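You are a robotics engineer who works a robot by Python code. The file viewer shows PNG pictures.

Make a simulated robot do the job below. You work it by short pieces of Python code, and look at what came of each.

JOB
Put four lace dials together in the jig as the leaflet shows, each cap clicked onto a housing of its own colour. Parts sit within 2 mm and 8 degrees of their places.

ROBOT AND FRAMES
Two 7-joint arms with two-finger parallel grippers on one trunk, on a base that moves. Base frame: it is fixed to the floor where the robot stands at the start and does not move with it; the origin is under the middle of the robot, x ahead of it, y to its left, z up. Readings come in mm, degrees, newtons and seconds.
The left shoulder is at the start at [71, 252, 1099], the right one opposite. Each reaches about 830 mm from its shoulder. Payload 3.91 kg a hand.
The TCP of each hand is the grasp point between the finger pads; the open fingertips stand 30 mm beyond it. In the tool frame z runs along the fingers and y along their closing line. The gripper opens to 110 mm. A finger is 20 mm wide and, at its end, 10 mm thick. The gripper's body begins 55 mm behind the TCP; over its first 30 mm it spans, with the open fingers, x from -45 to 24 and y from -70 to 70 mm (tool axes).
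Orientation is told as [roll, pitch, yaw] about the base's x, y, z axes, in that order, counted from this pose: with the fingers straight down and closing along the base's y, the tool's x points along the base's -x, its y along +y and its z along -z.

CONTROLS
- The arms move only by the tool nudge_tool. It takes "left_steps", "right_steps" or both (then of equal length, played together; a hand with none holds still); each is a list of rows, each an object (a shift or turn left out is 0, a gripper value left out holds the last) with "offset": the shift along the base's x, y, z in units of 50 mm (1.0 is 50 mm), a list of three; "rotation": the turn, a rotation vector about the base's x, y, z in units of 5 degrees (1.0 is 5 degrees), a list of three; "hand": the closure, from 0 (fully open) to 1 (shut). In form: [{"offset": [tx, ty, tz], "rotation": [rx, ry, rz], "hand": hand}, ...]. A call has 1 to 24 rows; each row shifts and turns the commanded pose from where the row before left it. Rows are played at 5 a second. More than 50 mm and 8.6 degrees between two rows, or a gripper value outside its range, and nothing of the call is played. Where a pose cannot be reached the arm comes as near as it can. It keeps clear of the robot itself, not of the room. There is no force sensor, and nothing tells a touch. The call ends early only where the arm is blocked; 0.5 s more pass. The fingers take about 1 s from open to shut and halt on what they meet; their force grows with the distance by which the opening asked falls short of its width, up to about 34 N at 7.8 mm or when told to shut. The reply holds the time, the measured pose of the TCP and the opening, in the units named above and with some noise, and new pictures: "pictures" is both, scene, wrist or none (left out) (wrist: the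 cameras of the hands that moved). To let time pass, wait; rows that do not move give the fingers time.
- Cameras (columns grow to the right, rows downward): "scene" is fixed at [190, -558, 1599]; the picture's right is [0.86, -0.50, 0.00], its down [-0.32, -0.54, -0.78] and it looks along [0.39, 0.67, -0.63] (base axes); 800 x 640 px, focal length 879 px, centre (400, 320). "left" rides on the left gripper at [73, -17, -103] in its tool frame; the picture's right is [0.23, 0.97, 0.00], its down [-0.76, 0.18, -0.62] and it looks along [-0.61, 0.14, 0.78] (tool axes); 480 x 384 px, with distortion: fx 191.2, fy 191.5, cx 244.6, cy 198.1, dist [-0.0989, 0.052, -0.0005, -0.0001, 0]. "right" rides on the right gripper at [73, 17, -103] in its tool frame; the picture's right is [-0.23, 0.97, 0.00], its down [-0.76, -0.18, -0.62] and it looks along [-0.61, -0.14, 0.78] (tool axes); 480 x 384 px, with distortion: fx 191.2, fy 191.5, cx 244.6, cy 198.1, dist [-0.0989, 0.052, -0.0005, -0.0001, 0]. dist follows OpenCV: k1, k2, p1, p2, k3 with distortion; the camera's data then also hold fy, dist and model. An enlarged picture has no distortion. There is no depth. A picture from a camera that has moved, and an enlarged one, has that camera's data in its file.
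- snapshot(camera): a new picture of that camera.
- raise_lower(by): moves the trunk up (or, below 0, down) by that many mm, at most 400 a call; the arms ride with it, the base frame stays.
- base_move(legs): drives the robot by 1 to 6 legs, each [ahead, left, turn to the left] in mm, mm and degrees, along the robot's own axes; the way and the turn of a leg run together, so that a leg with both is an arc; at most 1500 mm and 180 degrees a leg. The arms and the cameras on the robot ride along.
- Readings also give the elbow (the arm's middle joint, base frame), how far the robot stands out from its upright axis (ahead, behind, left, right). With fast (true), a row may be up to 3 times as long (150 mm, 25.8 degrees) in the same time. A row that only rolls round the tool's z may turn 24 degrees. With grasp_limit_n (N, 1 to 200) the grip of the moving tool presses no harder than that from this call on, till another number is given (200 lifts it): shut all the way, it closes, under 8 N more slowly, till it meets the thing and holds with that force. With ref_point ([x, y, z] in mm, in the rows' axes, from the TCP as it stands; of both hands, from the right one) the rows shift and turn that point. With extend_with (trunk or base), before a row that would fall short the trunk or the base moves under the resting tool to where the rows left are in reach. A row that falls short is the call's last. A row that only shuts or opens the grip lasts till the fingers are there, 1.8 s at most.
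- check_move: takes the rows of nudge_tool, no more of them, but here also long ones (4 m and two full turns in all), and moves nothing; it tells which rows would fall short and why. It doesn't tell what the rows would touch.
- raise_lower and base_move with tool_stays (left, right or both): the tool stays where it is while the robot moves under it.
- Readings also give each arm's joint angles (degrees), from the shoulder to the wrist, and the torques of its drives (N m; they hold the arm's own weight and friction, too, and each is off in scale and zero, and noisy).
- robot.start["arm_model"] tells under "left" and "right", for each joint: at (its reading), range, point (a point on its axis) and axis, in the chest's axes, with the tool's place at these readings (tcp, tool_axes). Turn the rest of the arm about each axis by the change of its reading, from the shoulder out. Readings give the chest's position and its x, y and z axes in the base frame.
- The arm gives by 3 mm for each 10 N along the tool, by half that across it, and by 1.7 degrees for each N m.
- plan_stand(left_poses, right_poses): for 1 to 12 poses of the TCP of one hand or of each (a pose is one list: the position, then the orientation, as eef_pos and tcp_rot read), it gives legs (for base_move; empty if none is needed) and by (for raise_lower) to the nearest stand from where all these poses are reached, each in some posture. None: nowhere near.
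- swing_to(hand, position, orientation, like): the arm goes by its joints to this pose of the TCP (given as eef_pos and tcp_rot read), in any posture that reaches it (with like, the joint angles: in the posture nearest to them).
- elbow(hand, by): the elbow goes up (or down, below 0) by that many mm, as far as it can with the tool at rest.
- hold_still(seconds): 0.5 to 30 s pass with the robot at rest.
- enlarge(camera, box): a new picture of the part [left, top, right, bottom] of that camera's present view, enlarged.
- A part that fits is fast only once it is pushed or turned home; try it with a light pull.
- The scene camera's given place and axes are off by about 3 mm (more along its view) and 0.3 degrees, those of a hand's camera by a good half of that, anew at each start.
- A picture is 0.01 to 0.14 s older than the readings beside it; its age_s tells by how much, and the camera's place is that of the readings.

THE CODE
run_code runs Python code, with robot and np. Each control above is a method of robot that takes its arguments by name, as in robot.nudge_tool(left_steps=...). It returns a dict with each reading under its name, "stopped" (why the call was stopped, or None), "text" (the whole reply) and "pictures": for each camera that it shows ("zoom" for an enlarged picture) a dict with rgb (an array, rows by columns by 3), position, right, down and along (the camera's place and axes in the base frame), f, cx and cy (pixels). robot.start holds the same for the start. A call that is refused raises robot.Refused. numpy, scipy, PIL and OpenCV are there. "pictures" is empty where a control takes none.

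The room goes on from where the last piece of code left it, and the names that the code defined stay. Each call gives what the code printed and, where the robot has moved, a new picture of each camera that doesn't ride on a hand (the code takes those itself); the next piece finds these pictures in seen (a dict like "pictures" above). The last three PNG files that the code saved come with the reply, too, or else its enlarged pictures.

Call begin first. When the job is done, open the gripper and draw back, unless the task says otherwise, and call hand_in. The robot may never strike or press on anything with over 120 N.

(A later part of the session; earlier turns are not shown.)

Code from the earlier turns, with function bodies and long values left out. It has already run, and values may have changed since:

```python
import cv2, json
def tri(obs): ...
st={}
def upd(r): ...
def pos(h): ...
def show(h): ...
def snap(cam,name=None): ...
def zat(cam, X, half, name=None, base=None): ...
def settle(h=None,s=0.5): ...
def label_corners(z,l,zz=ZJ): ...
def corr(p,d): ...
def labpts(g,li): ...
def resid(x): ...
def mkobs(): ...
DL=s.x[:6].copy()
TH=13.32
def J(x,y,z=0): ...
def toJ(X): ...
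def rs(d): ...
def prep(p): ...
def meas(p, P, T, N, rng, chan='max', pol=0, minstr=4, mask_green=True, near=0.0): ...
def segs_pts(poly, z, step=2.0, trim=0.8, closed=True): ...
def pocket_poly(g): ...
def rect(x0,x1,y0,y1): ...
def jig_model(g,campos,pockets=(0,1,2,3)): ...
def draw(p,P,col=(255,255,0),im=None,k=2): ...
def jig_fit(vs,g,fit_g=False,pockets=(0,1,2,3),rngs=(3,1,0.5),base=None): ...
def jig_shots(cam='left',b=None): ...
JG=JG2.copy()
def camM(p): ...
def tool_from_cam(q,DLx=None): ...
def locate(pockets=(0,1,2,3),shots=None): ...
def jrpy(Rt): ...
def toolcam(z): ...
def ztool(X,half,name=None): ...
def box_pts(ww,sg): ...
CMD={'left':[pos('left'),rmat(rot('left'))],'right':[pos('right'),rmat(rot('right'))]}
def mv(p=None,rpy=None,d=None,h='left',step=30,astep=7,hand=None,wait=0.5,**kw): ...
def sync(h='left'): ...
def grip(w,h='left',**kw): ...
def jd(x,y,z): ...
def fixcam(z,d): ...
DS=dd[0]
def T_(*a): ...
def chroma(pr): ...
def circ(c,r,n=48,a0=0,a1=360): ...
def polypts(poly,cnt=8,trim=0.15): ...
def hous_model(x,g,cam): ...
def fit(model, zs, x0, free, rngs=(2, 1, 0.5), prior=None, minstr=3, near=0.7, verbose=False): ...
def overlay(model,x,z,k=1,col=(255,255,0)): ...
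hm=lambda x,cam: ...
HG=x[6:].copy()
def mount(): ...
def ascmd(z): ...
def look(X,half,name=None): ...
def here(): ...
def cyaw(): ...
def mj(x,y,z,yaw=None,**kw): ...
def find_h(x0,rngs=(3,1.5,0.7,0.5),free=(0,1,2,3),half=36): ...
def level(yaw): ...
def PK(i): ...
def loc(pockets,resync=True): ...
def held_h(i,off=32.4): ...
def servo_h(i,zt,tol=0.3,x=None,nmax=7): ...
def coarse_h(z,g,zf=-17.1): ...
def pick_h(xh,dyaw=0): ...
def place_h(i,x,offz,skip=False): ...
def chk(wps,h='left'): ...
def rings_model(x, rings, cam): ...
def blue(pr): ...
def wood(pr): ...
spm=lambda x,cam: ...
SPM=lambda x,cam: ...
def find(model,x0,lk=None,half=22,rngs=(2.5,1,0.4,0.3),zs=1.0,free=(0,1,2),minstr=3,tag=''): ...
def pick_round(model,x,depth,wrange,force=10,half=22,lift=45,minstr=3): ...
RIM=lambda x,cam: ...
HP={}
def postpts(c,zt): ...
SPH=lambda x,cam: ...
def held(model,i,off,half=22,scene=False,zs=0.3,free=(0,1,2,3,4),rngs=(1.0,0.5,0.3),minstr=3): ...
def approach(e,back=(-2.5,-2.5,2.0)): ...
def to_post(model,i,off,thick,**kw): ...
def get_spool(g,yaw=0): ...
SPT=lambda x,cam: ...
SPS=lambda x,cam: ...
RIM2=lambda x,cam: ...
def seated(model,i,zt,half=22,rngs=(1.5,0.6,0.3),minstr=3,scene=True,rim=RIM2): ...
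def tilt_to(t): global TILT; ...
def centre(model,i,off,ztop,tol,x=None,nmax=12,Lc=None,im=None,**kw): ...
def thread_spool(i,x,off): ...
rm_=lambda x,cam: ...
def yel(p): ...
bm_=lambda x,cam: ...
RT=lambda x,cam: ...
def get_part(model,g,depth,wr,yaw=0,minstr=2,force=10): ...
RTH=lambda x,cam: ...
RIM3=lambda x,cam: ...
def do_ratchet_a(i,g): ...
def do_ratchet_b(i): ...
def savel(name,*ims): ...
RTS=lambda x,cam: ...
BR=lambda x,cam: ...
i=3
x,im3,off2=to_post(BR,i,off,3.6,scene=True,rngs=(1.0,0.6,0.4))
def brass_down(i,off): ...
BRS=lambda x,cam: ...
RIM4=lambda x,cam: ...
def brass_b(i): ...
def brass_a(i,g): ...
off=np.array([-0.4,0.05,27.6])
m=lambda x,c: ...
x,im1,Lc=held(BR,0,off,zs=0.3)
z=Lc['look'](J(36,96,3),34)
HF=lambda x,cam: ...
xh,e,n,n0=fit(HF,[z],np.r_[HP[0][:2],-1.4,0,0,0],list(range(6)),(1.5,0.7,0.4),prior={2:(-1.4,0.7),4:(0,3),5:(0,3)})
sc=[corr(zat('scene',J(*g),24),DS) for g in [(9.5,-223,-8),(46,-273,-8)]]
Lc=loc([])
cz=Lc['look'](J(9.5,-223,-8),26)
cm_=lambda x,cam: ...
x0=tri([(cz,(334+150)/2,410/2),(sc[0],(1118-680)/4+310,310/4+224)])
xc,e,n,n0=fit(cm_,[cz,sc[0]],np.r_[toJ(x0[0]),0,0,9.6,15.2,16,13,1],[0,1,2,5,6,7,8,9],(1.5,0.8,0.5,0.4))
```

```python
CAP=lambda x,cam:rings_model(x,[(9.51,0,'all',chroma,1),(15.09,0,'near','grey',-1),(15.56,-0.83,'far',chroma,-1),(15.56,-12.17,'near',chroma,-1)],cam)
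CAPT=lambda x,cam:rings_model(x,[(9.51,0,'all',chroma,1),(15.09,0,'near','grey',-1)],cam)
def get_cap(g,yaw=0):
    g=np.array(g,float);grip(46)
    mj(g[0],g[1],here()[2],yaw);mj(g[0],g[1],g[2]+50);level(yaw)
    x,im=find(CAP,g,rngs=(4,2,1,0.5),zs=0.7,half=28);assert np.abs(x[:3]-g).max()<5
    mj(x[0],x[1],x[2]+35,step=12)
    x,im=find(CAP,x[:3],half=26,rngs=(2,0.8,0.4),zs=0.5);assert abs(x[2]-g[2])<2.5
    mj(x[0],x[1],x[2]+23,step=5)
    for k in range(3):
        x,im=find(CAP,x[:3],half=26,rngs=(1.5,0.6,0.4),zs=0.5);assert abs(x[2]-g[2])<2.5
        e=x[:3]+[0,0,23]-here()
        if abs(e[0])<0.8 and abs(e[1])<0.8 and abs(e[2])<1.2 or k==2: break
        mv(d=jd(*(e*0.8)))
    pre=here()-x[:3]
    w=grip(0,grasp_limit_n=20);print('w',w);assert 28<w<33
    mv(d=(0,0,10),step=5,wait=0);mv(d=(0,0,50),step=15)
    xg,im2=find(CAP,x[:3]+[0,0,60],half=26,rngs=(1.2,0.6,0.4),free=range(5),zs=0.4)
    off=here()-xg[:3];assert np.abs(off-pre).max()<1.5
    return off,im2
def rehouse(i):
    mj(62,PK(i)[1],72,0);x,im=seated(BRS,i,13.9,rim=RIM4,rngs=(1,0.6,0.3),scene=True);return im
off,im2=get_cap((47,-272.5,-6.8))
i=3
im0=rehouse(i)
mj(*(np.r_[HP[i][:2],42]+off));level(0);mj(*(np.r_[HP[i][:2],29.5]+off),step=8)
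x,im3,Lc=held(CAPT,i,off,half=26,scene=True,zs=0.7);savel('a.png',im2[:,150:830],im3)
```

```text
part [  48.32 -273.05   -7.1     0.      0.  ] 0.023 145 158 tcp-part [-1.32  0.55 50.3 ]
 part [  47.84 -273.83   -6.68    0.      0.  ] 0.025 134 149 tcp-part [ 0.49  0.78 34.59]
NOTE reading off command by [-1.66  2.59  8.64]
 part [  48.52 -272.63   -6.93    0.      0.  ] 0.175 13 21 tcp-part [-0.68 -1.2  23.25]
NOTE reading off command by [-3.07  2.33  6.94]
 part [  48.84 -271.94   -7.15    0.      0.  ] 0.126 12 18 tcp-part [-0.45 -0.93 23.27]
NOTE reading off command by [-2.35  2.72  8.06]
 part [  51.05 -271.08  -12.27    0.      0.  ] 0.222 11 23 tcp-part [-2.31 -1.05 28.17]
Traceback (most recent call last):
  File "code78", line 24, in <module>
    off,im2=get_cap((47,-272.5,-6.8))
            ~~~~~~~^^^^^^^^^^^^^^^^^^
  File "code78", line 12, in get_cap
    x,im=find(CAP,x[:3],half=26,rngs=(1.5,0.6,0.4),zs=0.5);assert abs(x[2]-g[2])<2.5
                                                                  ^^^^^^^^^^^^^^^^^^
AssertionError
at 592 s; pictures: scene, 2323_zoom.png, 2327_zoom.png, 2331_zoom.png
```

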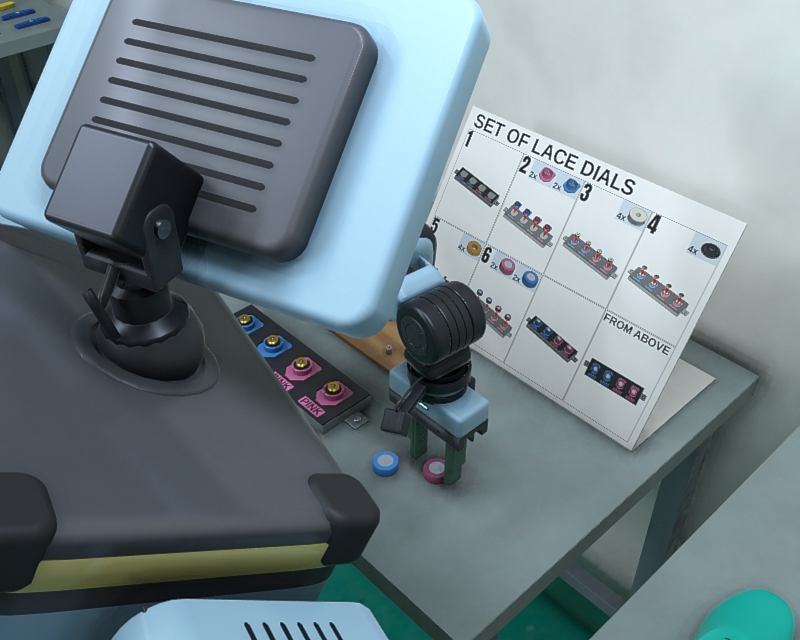

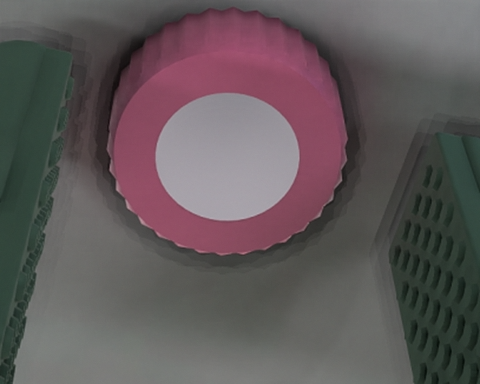

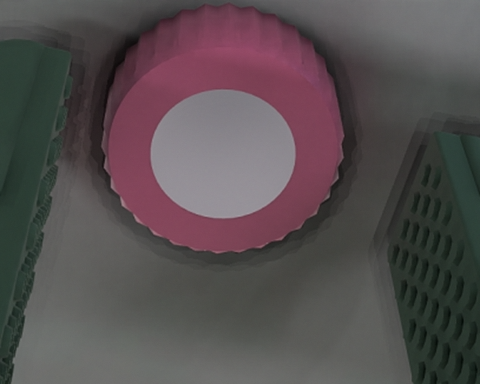

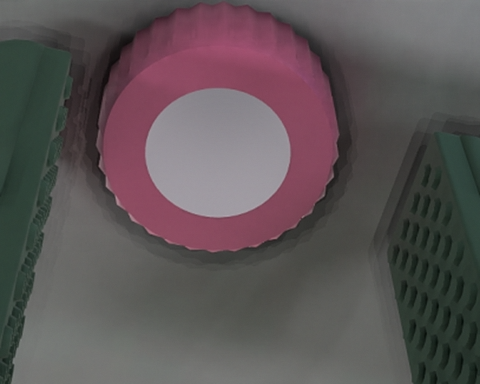

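```python
print(st['text'])
print(toJ(pos('left')),here())
r=mv(d=(0,0,25),step=10);print(r['text']);print(toJ(pos('left')),here())
```

```text
clock: 592.1
left_eef_pos: [573.4, 27.7, 841.9]
left_tcp_rot: [0.3, 0.3, 13.3]
left_gripper_width: 45.5
left_joint angles: [-64.2, 146.6, 82.7, 114.9, 83.1, -82.9, 95.3]
left_joint torques: [15.5, 0.79, 8.42, -0.33, -0.07, 0.06, -0.16]
left_elbow: [501.7, 326.2, 1074.8]
right_eef_pos: [411.8, -508.9, 978.8]
right_tcp_rot: [0.0, 0.2, 0.1]
right_gripper_width: 110.1
right_joint angles: [-8.5, 73.8, 62.9, 141.0, -79.6, 114.4, -139.5]
right_joint torques: [3.53, 6.74, 7.48, -1.16, 0.15, -0.03, -0.02]
right_elbow: [181.8, -666.4, 1038.0]
trunk travel left (down, up): [-363.0, 151.0]
robot x, y, heading: [141.3, -87.5, -0.1]
stands out: [482.0, 303.0, 475.0, 651.0]
chest position: [194.3, -86.6, 1108.2]
chest axes: [[0.8672, 0.0012, -0.498], [-0.0014, 1.0, 0.0], [0.498, 0.0007, 0.8672]]
[  47.09 -268.93   23.96] [  48.75 -272.13   15.9 ]
NOTE reading off command by [-0.55  2.42  9.16]
clock: 593.1
left_eef_pos: [574.9, 27.2, 867.9]
left_tcp_rot: [0.3, 0.3, 13.3]
left_gripper_width: 45.5
left_joint angles: [-59.5, 146.7, 81.1, 115.5, 87.3, -82.2, 95.4]
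left_joint torques: [16.3, 0.81, 8.61, -1.08, -0.01, -0.04, -0.21]
left_elbow: [503.4, 324.9, 1099.7]
right_eef_pos: [411.7, -508.9, 978.5]
right_tcp_rot: [0.0, 0.2, 0.1]
right_gripper_width: 110.1
right_joint angles: [-8.8, 73.7, 62.5, 141.0, -80.1, 114.2, -139.6]
right_joint torques: [3.99, 6.38, 7.66, -0.83, 0.23, 0.04, -0.01]
right_elbow: [178.5, -666.9, 1038.3]
left joints allow a turn about the tool's z of: [260.0, -70.0]
trunk travel left (down, up): [-363.0, 151.0]
robot x, y, heading: [141.3, -87.5, -0.1]
stands out: [482.0, 302.0, 476.0, 651.0]
chest position: [193.6, -86.3, 1111.5]
chest axes: [[0.8686, 0.0013, -0.4956], [-0.0014, 1.0, 0.0], [0.4956, 0.0007, 0.8686]]
[  48.77 -269.64   50.06] [  48.75 -272.13   40.9 ]
at 594 s; pictures: scene
```

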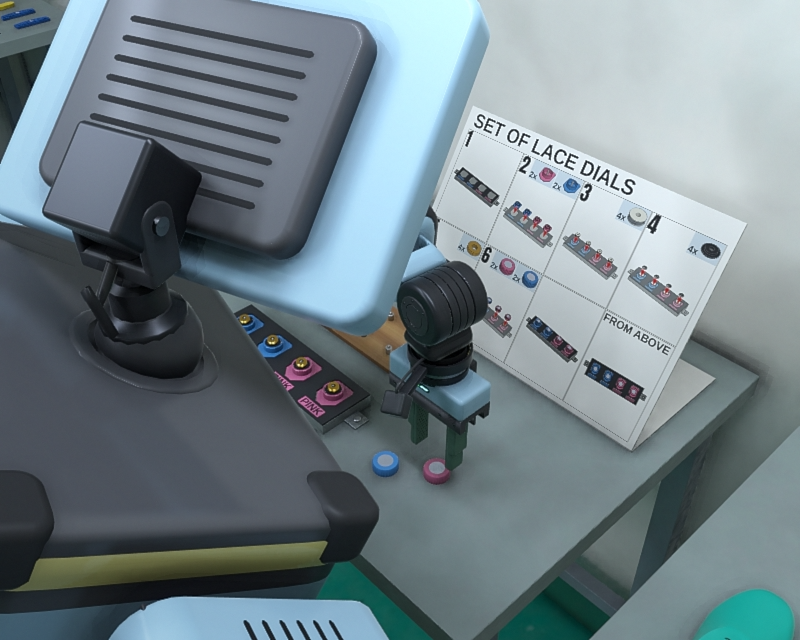

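```python
def play(h,rows,**kw):
    for i in range(0,len(rows),24):
        r=upd(robot.nudge_tool(**{h+'_steps':rows[i:i+24]},**kw))
        if r['stopped']: print('STOPPED',r['stopped']); break
        if 'short' in r['text']:
            print([l for l in r['text'].split('\n') if 'short' in l]);r['stopped']='fell short';break
    return r
def base(legs):
    r=upd(robot.base_move(legs=legs));print('base',r['robot x, y, heading'],r['stopped'])
    settle(s=1);sync('left');sync('right');print(here(),cyaw())
sync('left');mj(40,-240,85)
base([[0,-70,0]])
off,im2=get_cap((47.5,-272.5,-6.8));print(st['left_joint angles'])
savel('a.png',im2)
```

```text
base [143.1, -155.3, -0.0] None
[  23.74 -306.77   84.36] -0.120000000000001
 part [  46.66 -272.73   -8.03    0.      0.  ] 0.022 145 157 tcp-part [ 0.84  0.23 51.23]
 part [  46.63 -272.26   -8.48    0.      0.  ] 0.026 131 145 tcp-part [ 0.03 -0.47 35.45]
 part [  46.37 -272.75   -7.66    0.      0.  ] 0.021 128 146 tcp-part [ 0.26  0.49 22.18]
w 31.2
 part [  46.32 -272.33   52.57    0.02    0.12] 0.025 125 143 tcp-part [ 0.31  0.07 21.94]
[-49.4, 135.6, 73.7, 120.6, 92.3, -78.5, 87.9]
at 609 s; pictures: scene, a.png
```

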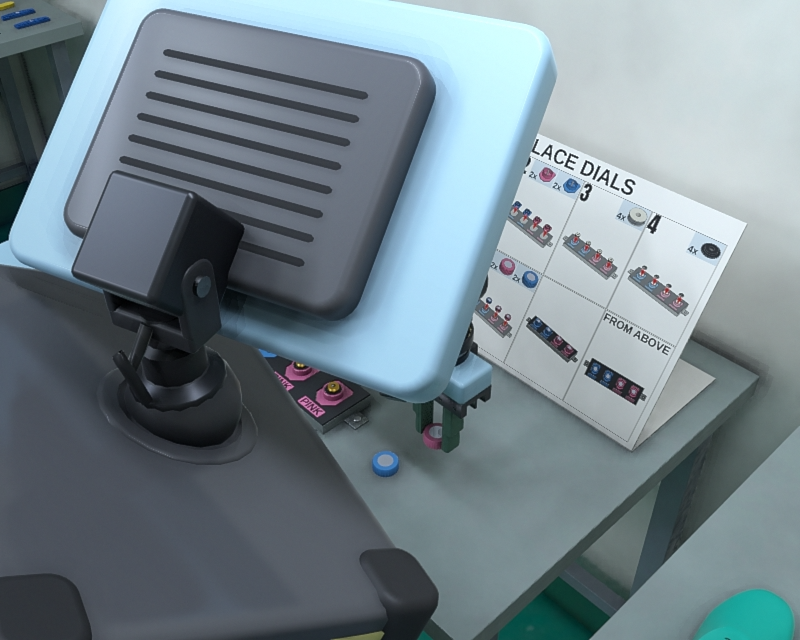

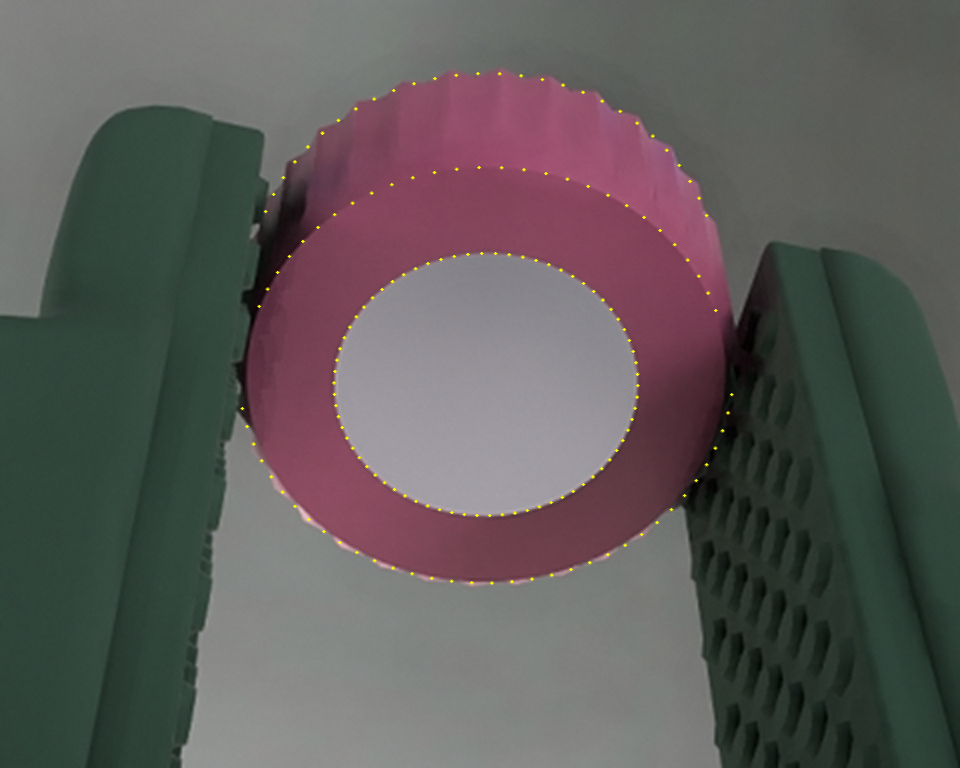

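```python
mj(40,-200,85)
base([[0,80,0]])
def resync():
    Lc=loc([]);CMD['left'][0]+=jd(*Lc['dev']);print('resync',Lc['dev'],Lc['e'],Lc['n'])
i=3
mj(62,-96,80,0);resync()
im0=rehouse(i)
mj(*(np.r_[HP[i][:2],42]+off));level(0);mj(*(np.r_[HP[i][:2],29.5]+off),step=8)
x,im3,Lc=held(CAPT,i,off,half=26,scene=True,zs=0.7);savel('a.png',im3)
```

```text
base [140.3, -75.8, 0.2] None
[  58.11 -120.38   86.16] -0.120000000000001
resync [ 0.04 -0.83  0.3 ] 0.01092941699331531 210
rim [ 35.72 -96.7    8.02   0.     0.  ] 0.033 115 120 was [ 35.72 -96.68   8.02]
seated 3 [ 36.1  -97.19  13.95   0.     0.  ] 0.043 155 157 err [ 0.37 -0.49]
tcp [ 36.08 -97.32  51.27] dev [ 0.05 -0.69 -0.17] 0.018 263 | held [ 36.06 -97.37  29.06   0.66  -0.61] 0.031 124 125 | off [ 0.03  0.06 22.21] | err [ 0.33 -0.68]
at 618 s; pictures: scene, a.png
```

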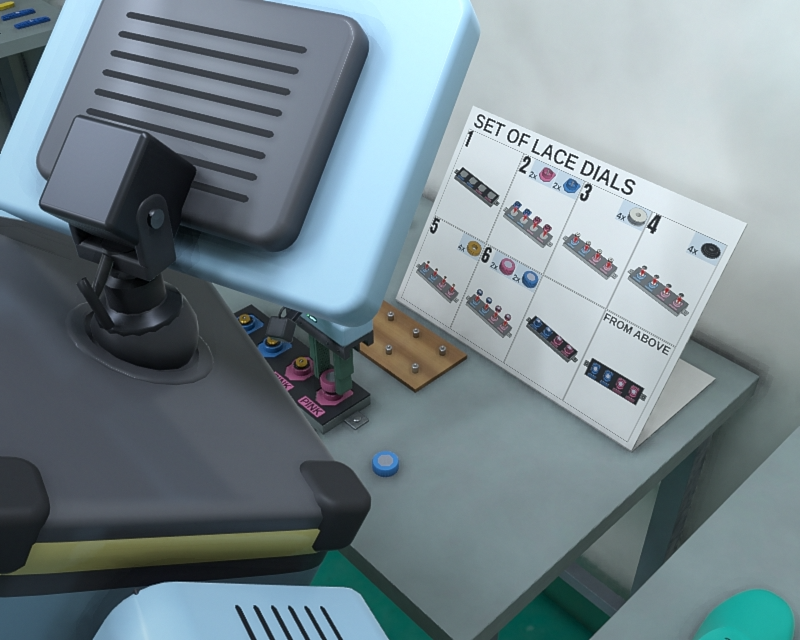

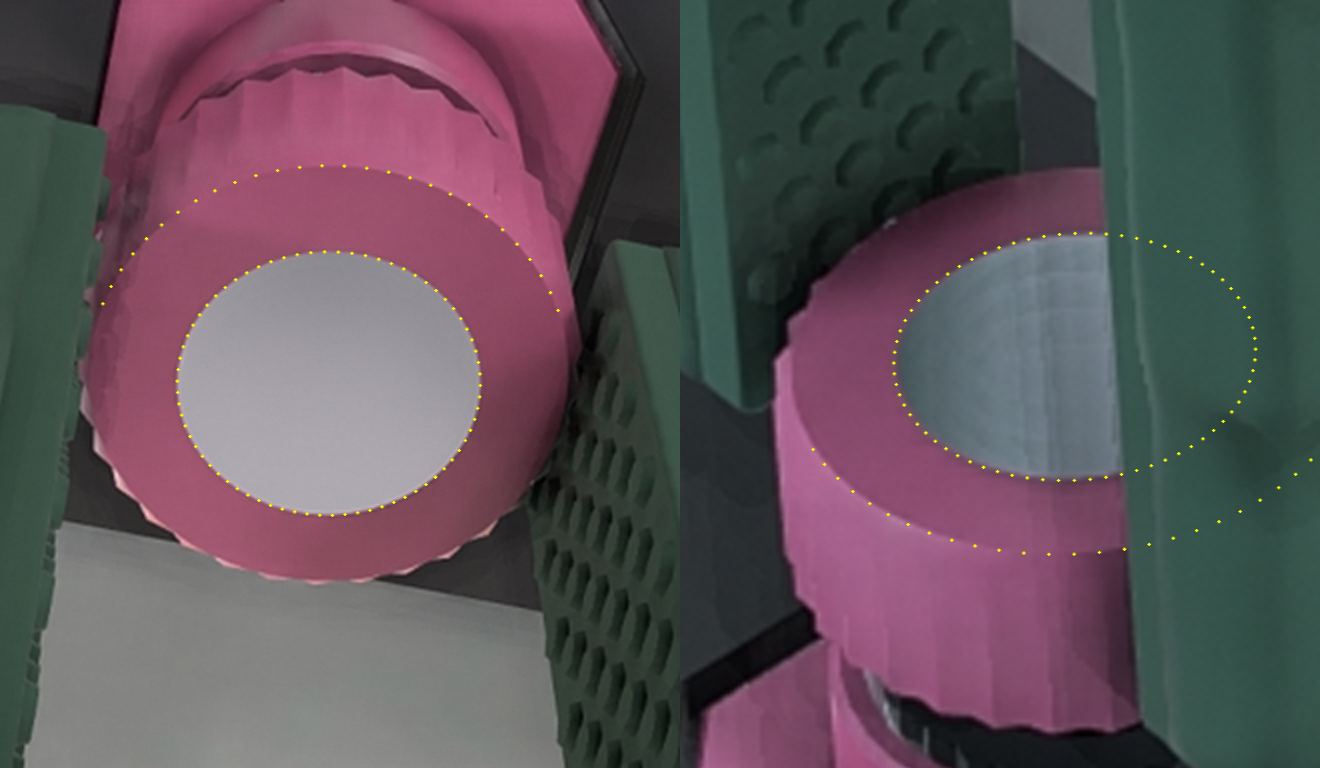

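```python
off=Lc['p']-x[:3]
kwC=dict(half=26,scene=True,zs=0.7)
x,im,Lc,ok=centre(CAPT,i,off,21.6,0.3,x=x,Lc=Lc,im=im3,**kwC);print(ok)
ims=[]
if ok:
    d0=Lc['dev'][2]
    for k in range(5):
        mv(d=(0,0,-1.5),step=1.5);x,im,Lc=held(CAPT,i,off,**kwC);ims.append(im)
        if Lc['dev'][2]-d0>1.6: break
savel('a.png',ims[-1] if ims else im)
```

```text
tcp [ 35.6  -96.75  43.91] dev [-0.1  -0.8  -0.07] 0.018 255 | held [ 35.5  -96.82  21.77   0.     0.  ] 0.027 119 125 | off [ 0.1   0.06 22.15] | err [-0.22 -0.12]
True
tcp [ 35.62 -96.73  42.95] dev [-0.08 -0.77  0.46] 0.022 250 | held [ 35.56 -96.79  20.76   0.66  -0.6 ] 0.024 124 126 | off [ 0.06  0.06 22.19] | err [-0.16 -0.09]
tcp [ 36.32 -96.    40.86] dev [ 0.62 -0.05 -0.13] 0.017 250 | held [ 36.24 -96.05  18.7    0.66  -0.57] 0.024 124 127 | off [ 0.08  0.05 22.16] | err [0.52 0.64]
tcp [ 36.09 -96.31  39.43] dev [ 0.39 -0.36 -0.06] 0.02 257 | held [ 36.02 -96.37  17.24   0.61  -0.62] 0.025 124 126 | off [ 0.08  0.06 22.19] | err [0.29 0.33]
tcp [ 36.06 -96.3   38.82] dev [ 0.35 -0.35  0.83] 0.02 254 | held [ 36.   -96.36  16.62   0.63  -0.65] 0.023 125 128 | off [ 0.05  0.06 22.2 ] | err [0.28 0.34]
tcp [ 36.03 -96.55  38.7 ] dev [ 0.33 -0.59  2.21] 0.019 256 | held [ 35.99 -96.6   16.51   0.59  -0.72] 0.022 124 126 | off [ 0.04  0.06 22.18] | err [0.27 0.09]
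at 624 s; pictures: scene, a.png
```

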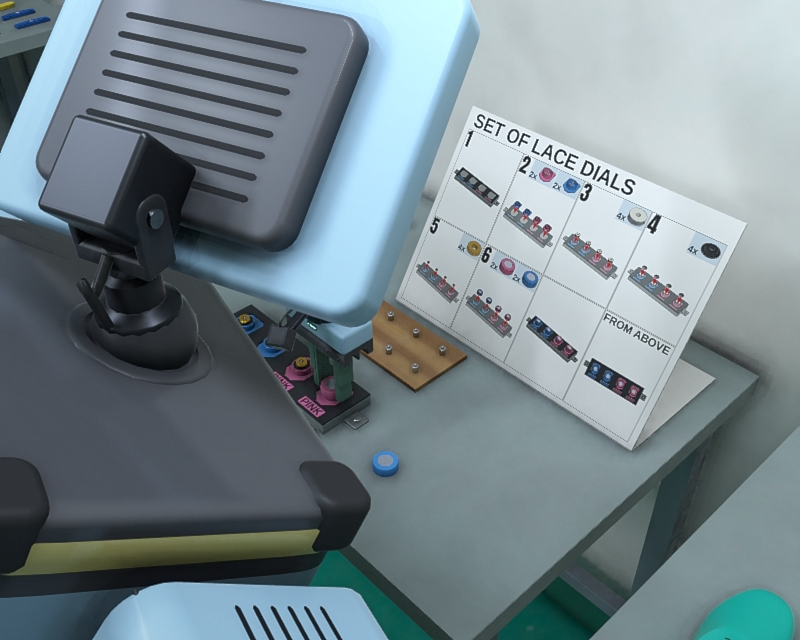

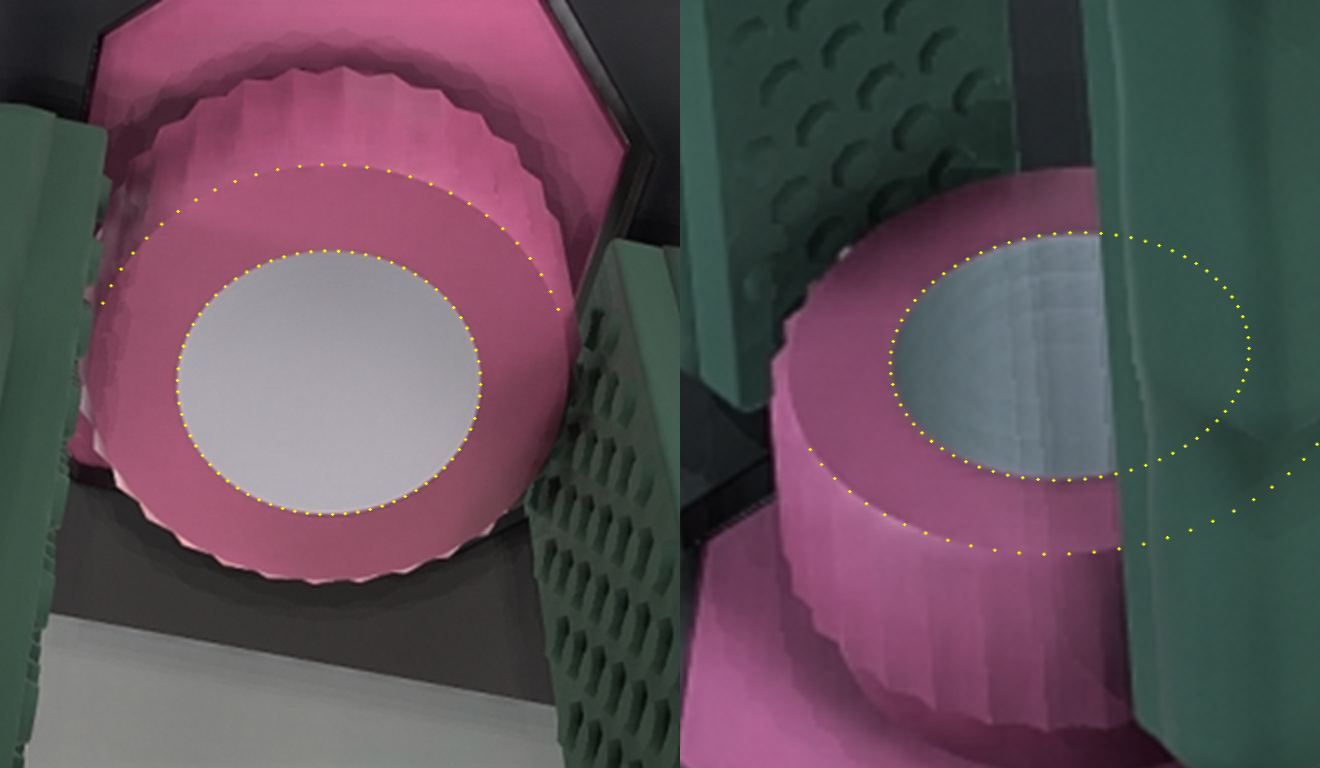

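```python
for k in range(4):
    mv(d=(0,0,-1.5),step=1.5);x,im,Lc=held(CAPT,i,off,**kwC);print('   force ~',round((Lc['dev'][2]-d0)/0.3,1))
    if Lc['p'][2]-x[2]<off[2]-1.5 or x[2]<15.8: break
savel('a.png',im)
```

```text
tcp [ 36.18 -96.72  38.58] dev [ 0.48 -0.77  3.59] 0.019 255 | held [ 36.16 -96.76  16.38   0.61  -0.77] 0.022 125 126 | off [ 0.02  0.04 22.2 ] | err [ 0.44 -0.06]
   force ~ 12.2
NOTE reading off command by [ 0.93 -0.61  4.07]
tcp [ 36.22 -96.75  38.43] dev [ 0.52 -0.79  4.94] 0.019 249 | held [ 36.21 -96.77  16.25   0.69  -0.79] 0.025 125 128 | off [ 0.01  0.03 22.18] | err [ 0.49 -0.08]
   force ~ 16.7
NOTE reading off command by [ 0.43 -0.51  5.17]
tcp [ 33.96 -95.46  40.01] dev [-1.74  0.49  8.03] 0.107 173 | held [ 36.7  -96.27  16.18  -0.86  -5.97] 0.088 104 130 | off [-2.75  0.81 23.83] | err [0.98 0.43]
   force ~ 27.0
NOTE reading off command by [ 1.63 -0.61  4.77]
tcp [ 34.24 -95.55  38.3 ] dev [-1.46  0.4   7.81] 0.086 168 | held [ 36.7  -96.27  16.24  -1.12  -6.08] 0.087 107 132 | off [-2.46  0.72 22.06] | err [0.97 0.43]
   force ~ 26.3
at 628 s; pictures: scene, a.png
```

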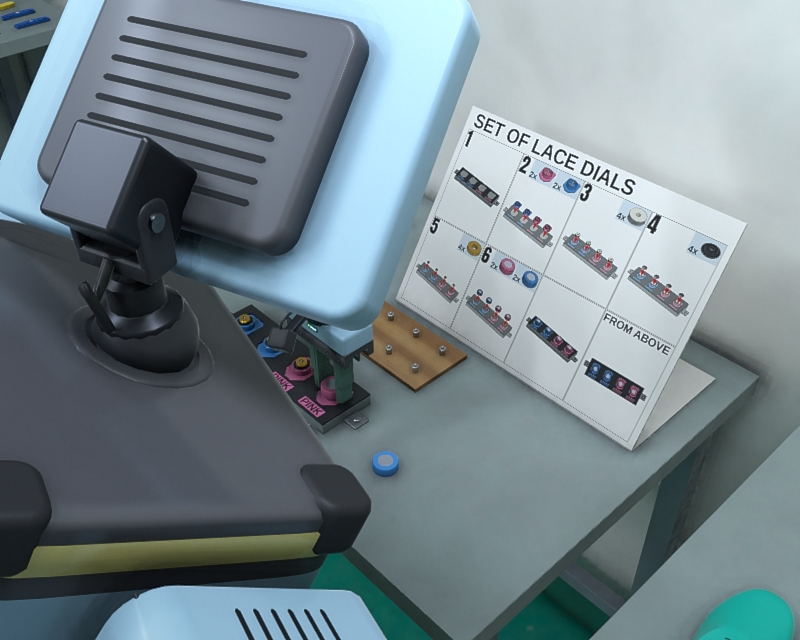

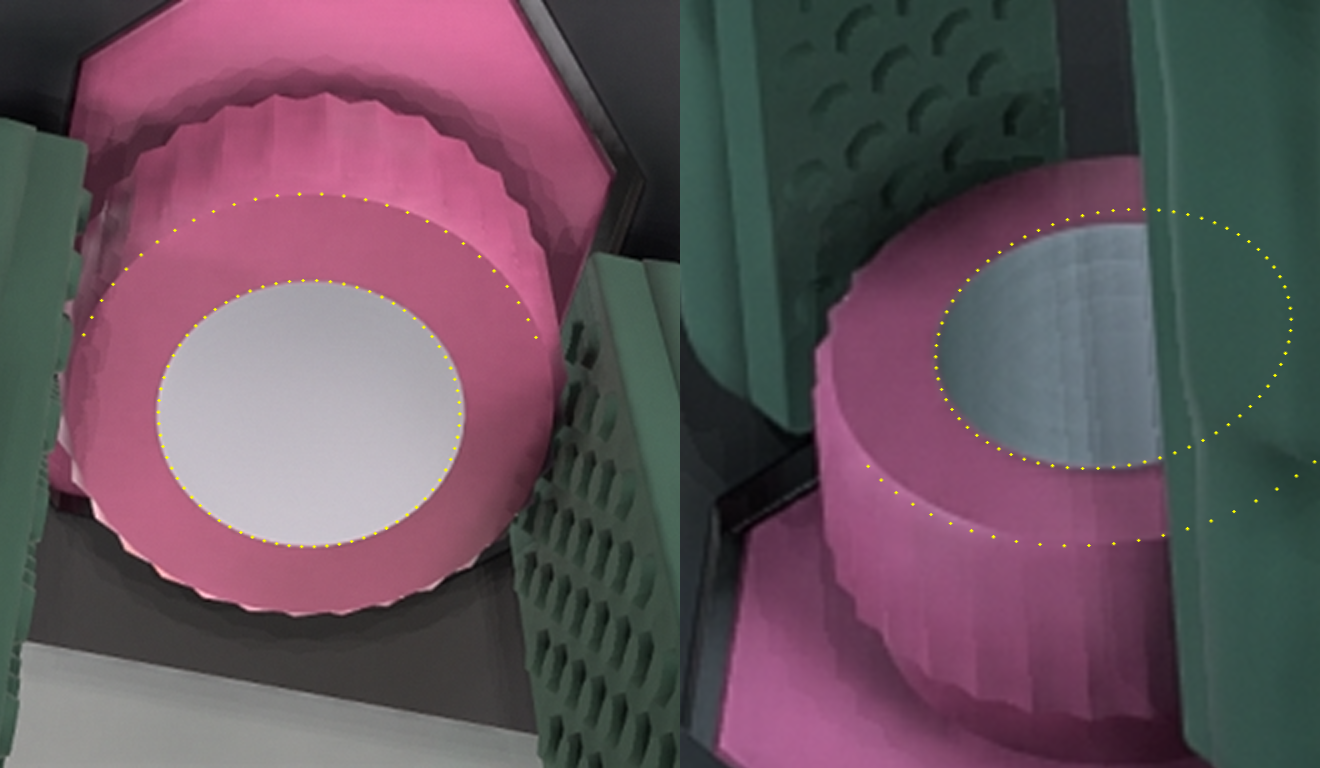

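```python
def loc(pockets,resync=True):
    b=snap('left');shots=jig_shots(b=b)
    sh=ascmd(shots[0])['position']-corr(shots[0],DL)['position']
    if np.linalg.norm(sh)>2.2: sh=sh*0
    for z in shots: z['position']=z['position']+sh
    d,_,e,n=jig_fit([shots],JG,False,pockets,rngs=(2.5,1.5,0.8,0.5))
    q=fixcam(shots[0],d[0]);p,Rt=tool_from_cam(q)
    def fix(z):
        z=dict(z)
        for k in('position','right','down','along'): z[k]=q[k]
        return z
    bb=fix(b)
    def lk(X,half,name=None): return fix(zat('left',X,half,name,base=bb))
    return dict(p=toJ(p),R=Rt,rpy=jrpy(Rt),e=e,n=n,look=lk,dev=toJ(p)-here())
def capfit(i,zt=16.3,Lc=None,scene=True,half=26):
    Lc=loc([]) if Lc is None else Lc
    z=Lc['look'](J(*HP[i][:2],zt),half);zs=corr(zat('scene',J(*HP[i][:2],zt),22),DS)
    x,e,n,n0=fit(CAPT,[z,zs] if scene else [z],np.r_[HP[i][:2],zt,0,0],range(5),(2,1,0.5,0.3),prior={2:(zt,2),3:(0,2),4:(0,2)})
    print('tcp',Lc['p'],'dev',Lc['dev'],round(Lc['e'],3),'| cap',x,e,n,n0,'| off',Lc['p']-x[:3])
    return x,np.hstack([overlay(CAPT,x,z,2)[:,150:830],overlay(CAPT,x,zs,4)[896:1764,1240:2040][:768]]),Lc
x,im,Lc=capfit(i)
mv(d=(0,0,Lc['dev'][2]-d0),step=2)
x,im,Lc=capfit(i);savel('a.png',im);show('left')
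```

```text
tcp [ 36.55 -96.71  35.96] dev [ 0.85 -0.76  5.47] 0.019 | cap [ 36.32 -96.72  16.27   0.67  -0.74] 0.025 125 127 | off [ 0.23  0.01 19.69]
tcp [ 36.61 -96.59  36.67] dev [ 0.91 -0.64  0.63] 0.02 | cap [ 36.3  -96.62  17.01   0.66  -0.54] 0.025 126 132 | off [ 0.31  0.03 19.66]
left [524.1 193.  853.9] [ 0.   0.  13.2] 31.4 t 629.6
at 630 s; pictures: scene, a.png
```

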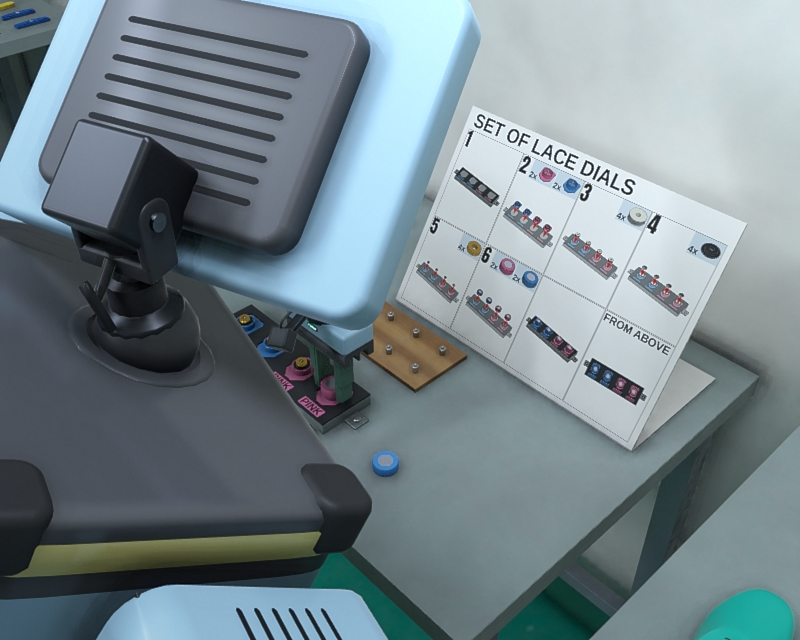

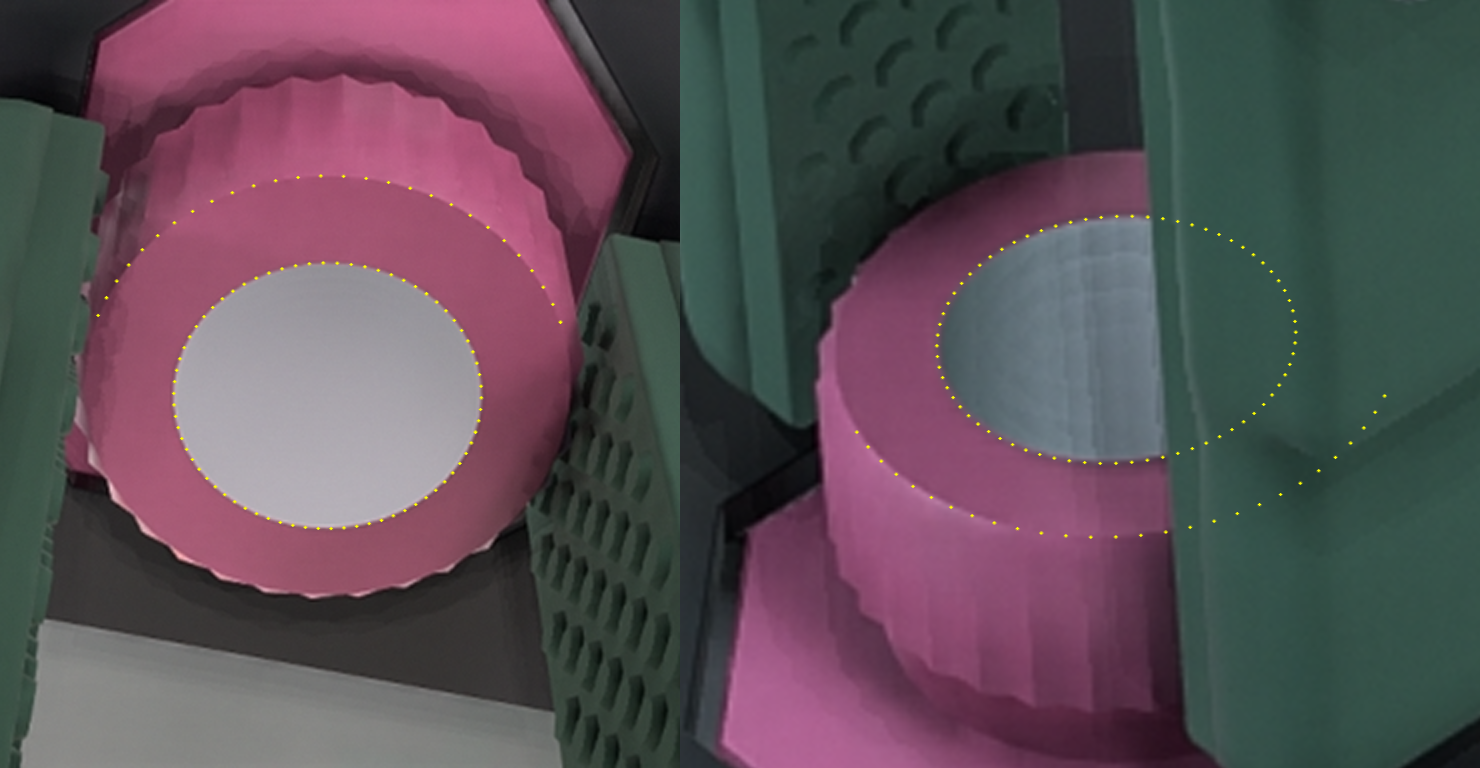

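```python
def sview(i,k=4,dz=5):
    z=corr(zat('scene',J(*PK(i),dz),22),DS);return z
def crop(z,k=3): return cv2.resize(z['rgb'][210:440,280:530],None,fx=k,fy=k,interpolation=cv2.INTER_CUBIC)
za=sview(i)
mv(d=(0,0,1.5),step=1);x,im,Lc=capfit(i,18)
zb=sview(i)
savel('a.png',crop(za),crop(zb))
```

```text
tcp [ 36.6  -96.56  37.81] dev [ 0.89 -0.61  0.28] 0.018 | cap [ 36.26 -96.61  18.18   0.66  -0.52] 0.026 126 131 | off [ 0.34  0.05 19.63]
at 631 s; pictures: scene, a.png
```

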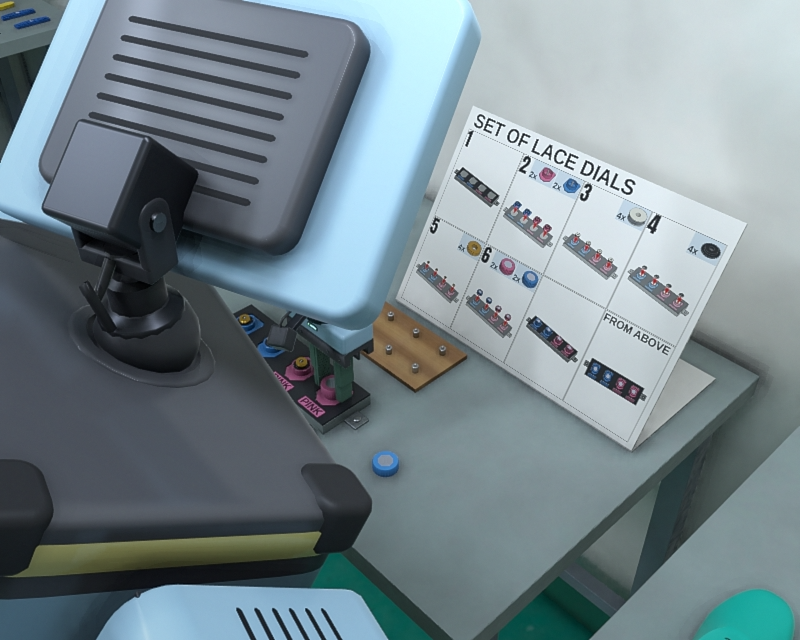

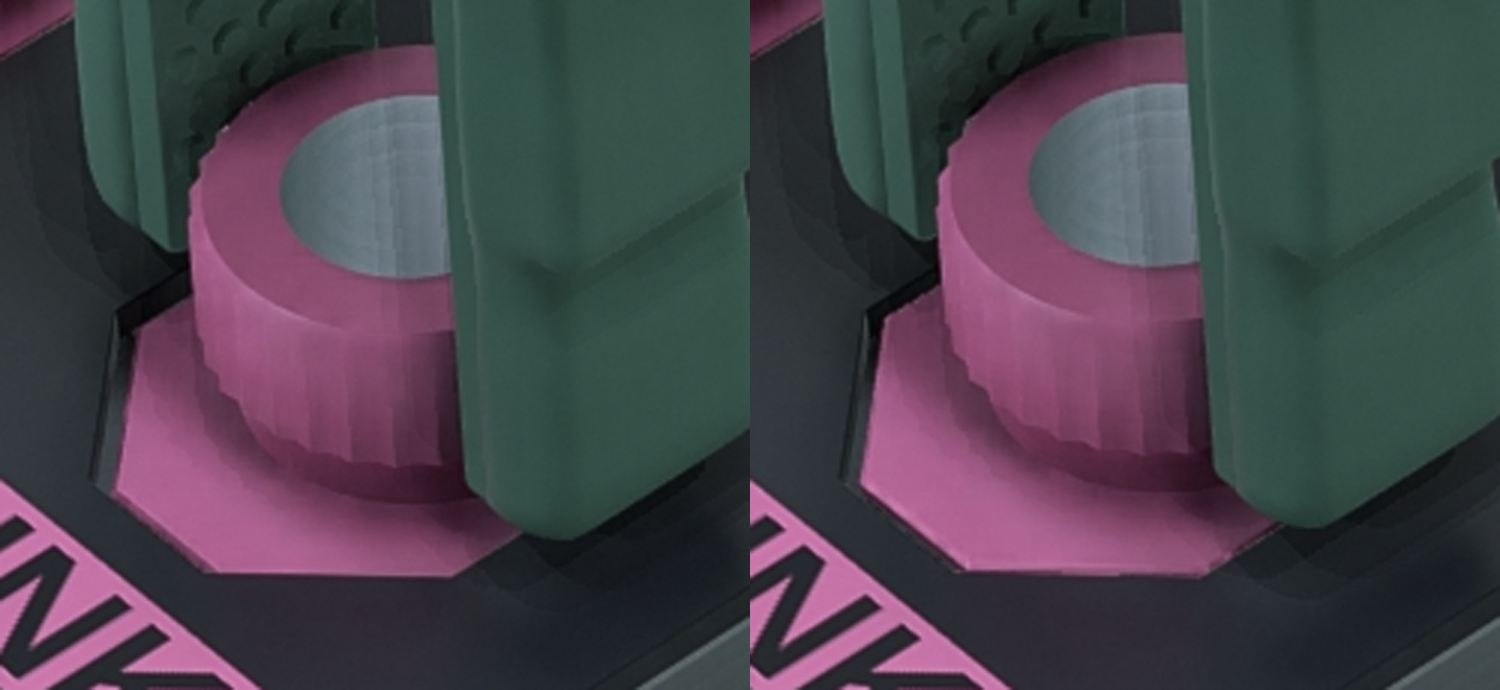

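```python
mv(d=jd(-0.3,0.3,-1.9),step=1);x,im,Lc=capfit(i,16.7)
print(grip(44));mv(d=(0,0,22),step=8)
x,im0,Lc=capfit(i,16.7)
def press(i,x,steps=(0,3,3,3)):
    print(grip(0,grasp_limit_n=20))
    Lc=loc([]);assert Lc['p'][2]>x[2]+33
    mv(d=jd(*(np.r_[x[:2],x[2]+33.5]-Lc['p'])),step=5);Lc=loc([]);d0=Lc['dev'][2];print('above',Lc['p'],Lc['dev'])
    mv(d=jd(0,0,x[2]+31.5-Lc['p'][2]),step=1.5)
    for s_ in steps:
        if s_: mv(d=(0,0,-s_),step=1.5)
        Lc=loc([]);print('  tcp',Lc['p'],'force~',round((Lc['dev'][2]-d0)/0.3,1),round(Lc['e'],3))
    z=sview(i)
    mv(d=(0,0,sum(steps)+12),step=4);grip(46)
    return z
z=press(i,x)
x,im,Lc=capfit(i,16.7);savel('a.png',crop(z),im)
```

```text
tcp [ 36.04 -96.19  36.6 ] dev [ 0.64 -0.54  0.97] 0.02 | cap [ 35.68 -96.18  16.94   0.73  -0.46] 0.023 125 130 | off [ 0.36 -0.01 19.66]
44.0
tcp [ 35.97 -95.89  57.63] dev [ 0.57 -0.24  0.  ] 0.018 | cap [ 35.6  -96.19  17.21   0.65  -0.67] 0.028 145 151 | off [ 0.38  0.3  40.43]
0.7
above [ 35.46 -96.23  50.82] [ 0.38 -0.28  0.03]
  tcp [ 35.6  -96.16  48.52] force~ -0.6 0.017
  tcp [ 35.67 -96.44  48.05] force~ 7.8 0.019
NOTE reading off command by [ 1.84 -0.16  4.29]
  tcp [ 35.83 -96.79  47.82] force~ 17.0 0.017
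NOTE reading off command by [ 1.74 -0.16  7.09]
  tcp [ 35.7  -96.76  47.63] force~ 26.4 0.02
tcp [ 35.53 -96.5   61.09] dev [ 0.45 -0.55  0.42] 0.017 | cap [ 35.95 -96.71  17.25   0.71  -0.5 ] 0.03 147 155 | off [-0.42  0.21 43.84]
at 647 s; pictures: scene, a.png
```

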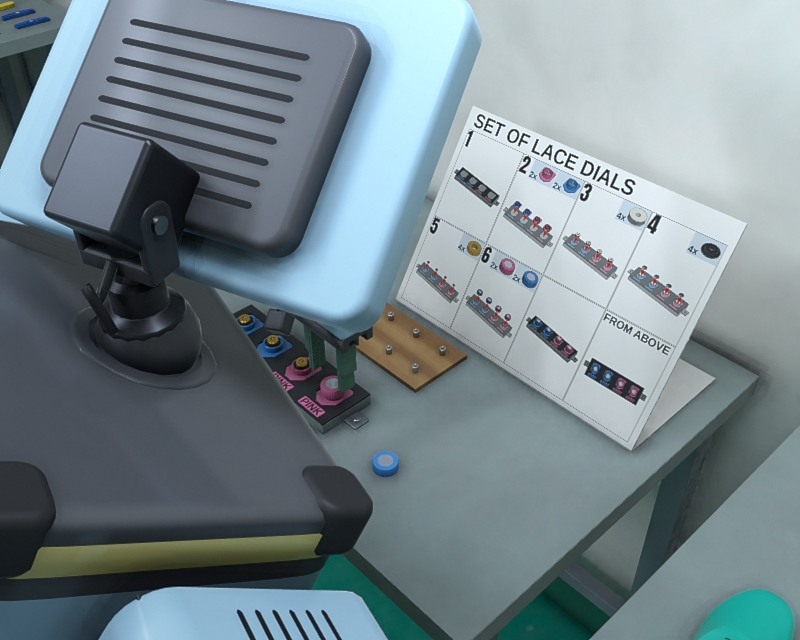

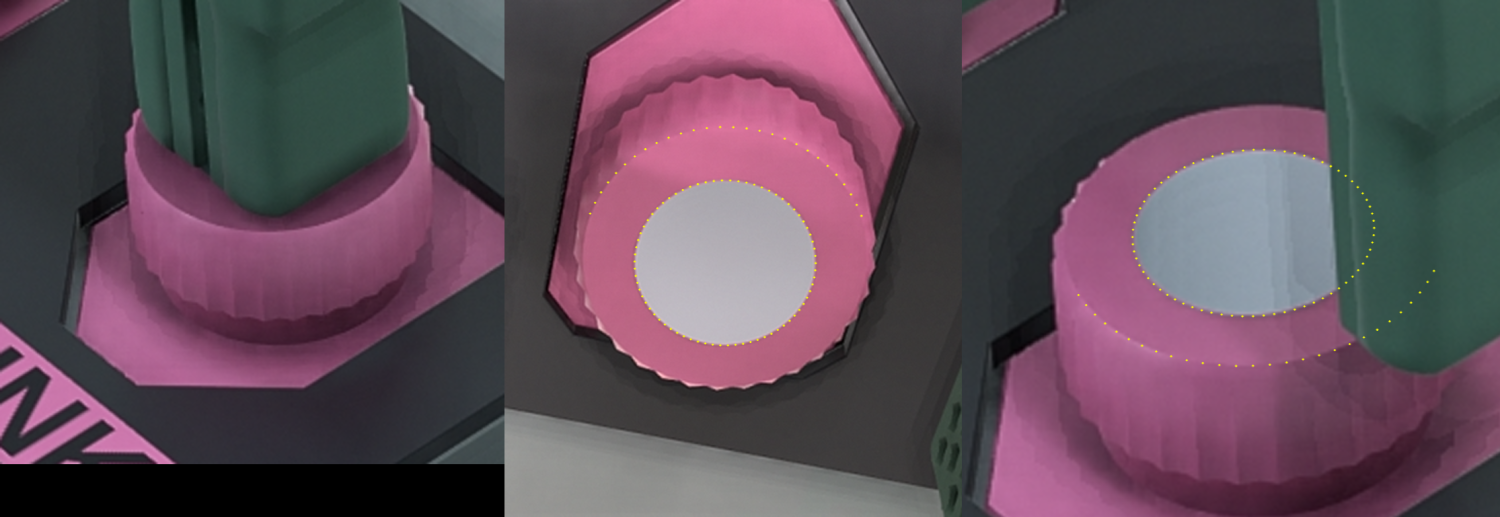

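```python
def flange(i,Lc,z0):
    # height of the flange's front part, from the hand camera and the scene camera
    z=Lc['look'](J(*(PK(i)+[-12,0]),z0),26);zs=sview(i)
    def m(x,cam):
        P,T,N,ch,pol,vis=hous_model(x,HG,cam)[0];q=toJ(P)
        return [(P,T,N,ch,pol,vis&(q[:,0]<x[0]-11))]
    return z,zs,m
def pull(i,x,lift=2.4):
    Lc=loc([]);mv(d=jd(*(np.r_[x[:2],x[2]+23]-Lc['p'])),step=6)
    for k in range(4):
        Lc=loc([]);e=np.r_[x[:2],x[2]+23]-Lc['p']
        if abs(e[1])<0.4 and abs(e[0])<1: break
        mv(d=jd(e[0]*0.7,e[1]*0.7,0),rpy=(0,0,TH+cyaw()+0.55*(-1)**k))
    print(grip(0,grasp_limit_n=12))
    x0,im,La=capfit(i,x[2]);za=sview(i);ha=La['look'](J(*(PK(i)+[-6,0]),3),30)
    mv(d=(0,0,lift),step=1);x1,im,Lb=capfit(i,x[2]+lift);zb=sview(i);hb=Lb['look'](J(*(PK(i)+[-6,0]),3+lift),30)
    mv(d=(0,0,-lift-0.4),step=1);x2,im,Lc=capfit(i,x[2])
    print(grip(46));mv(d=(0,0,24),step=8)
    big=lambda z:cv2.resize(z['rgb'][:,30:450],(750,686),interpolation=cv2.INTER_CUBIC)
    savel('a.png',crop(za),crop(zb));savel('b.png',big(ha),big(hb))
    return capfit(i,x[2])
x,im,Lc=pull(i,x)
```

```text
31.5
tcp [ 35.84 -96.42  40.07] dev [ 0.35 -0.25  0.23] 0.017 | cap [ 36.05 -96.4   17.12   0.61  -0.63] 0.023 124 126 | off [-0.21 -0.02 22.95]
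tcp [ 35.89 -96.42  42.04] dev [ 0.41 -0.25 -0.21] 0.016 | cap [ 36.09 -96.41  19.1    0.6   -0.59] 0.024 125 127 | off [-0.19 -0.01 22.93]
tcp [ 35.85 -96.5   39.86] dev [ 0.36 -0.33  0.42] 0.015 | cap [ 36.07 -96.49  16.97   0.59  -0.78] 0.023 125 126 | off [-0.22 -0.01 22.89]
45.5
tcp [ 35.56 -96.56  62.89] dev [ 0.07 -0.39 -0.55] 0.015 | cap [ 36.02 -96.55  17.22   0.68  -0.48] 0.03 149 152 | off [-0.46 -0.01 45.67]
at 656 s; pictures: scene, a.png, b.png
```

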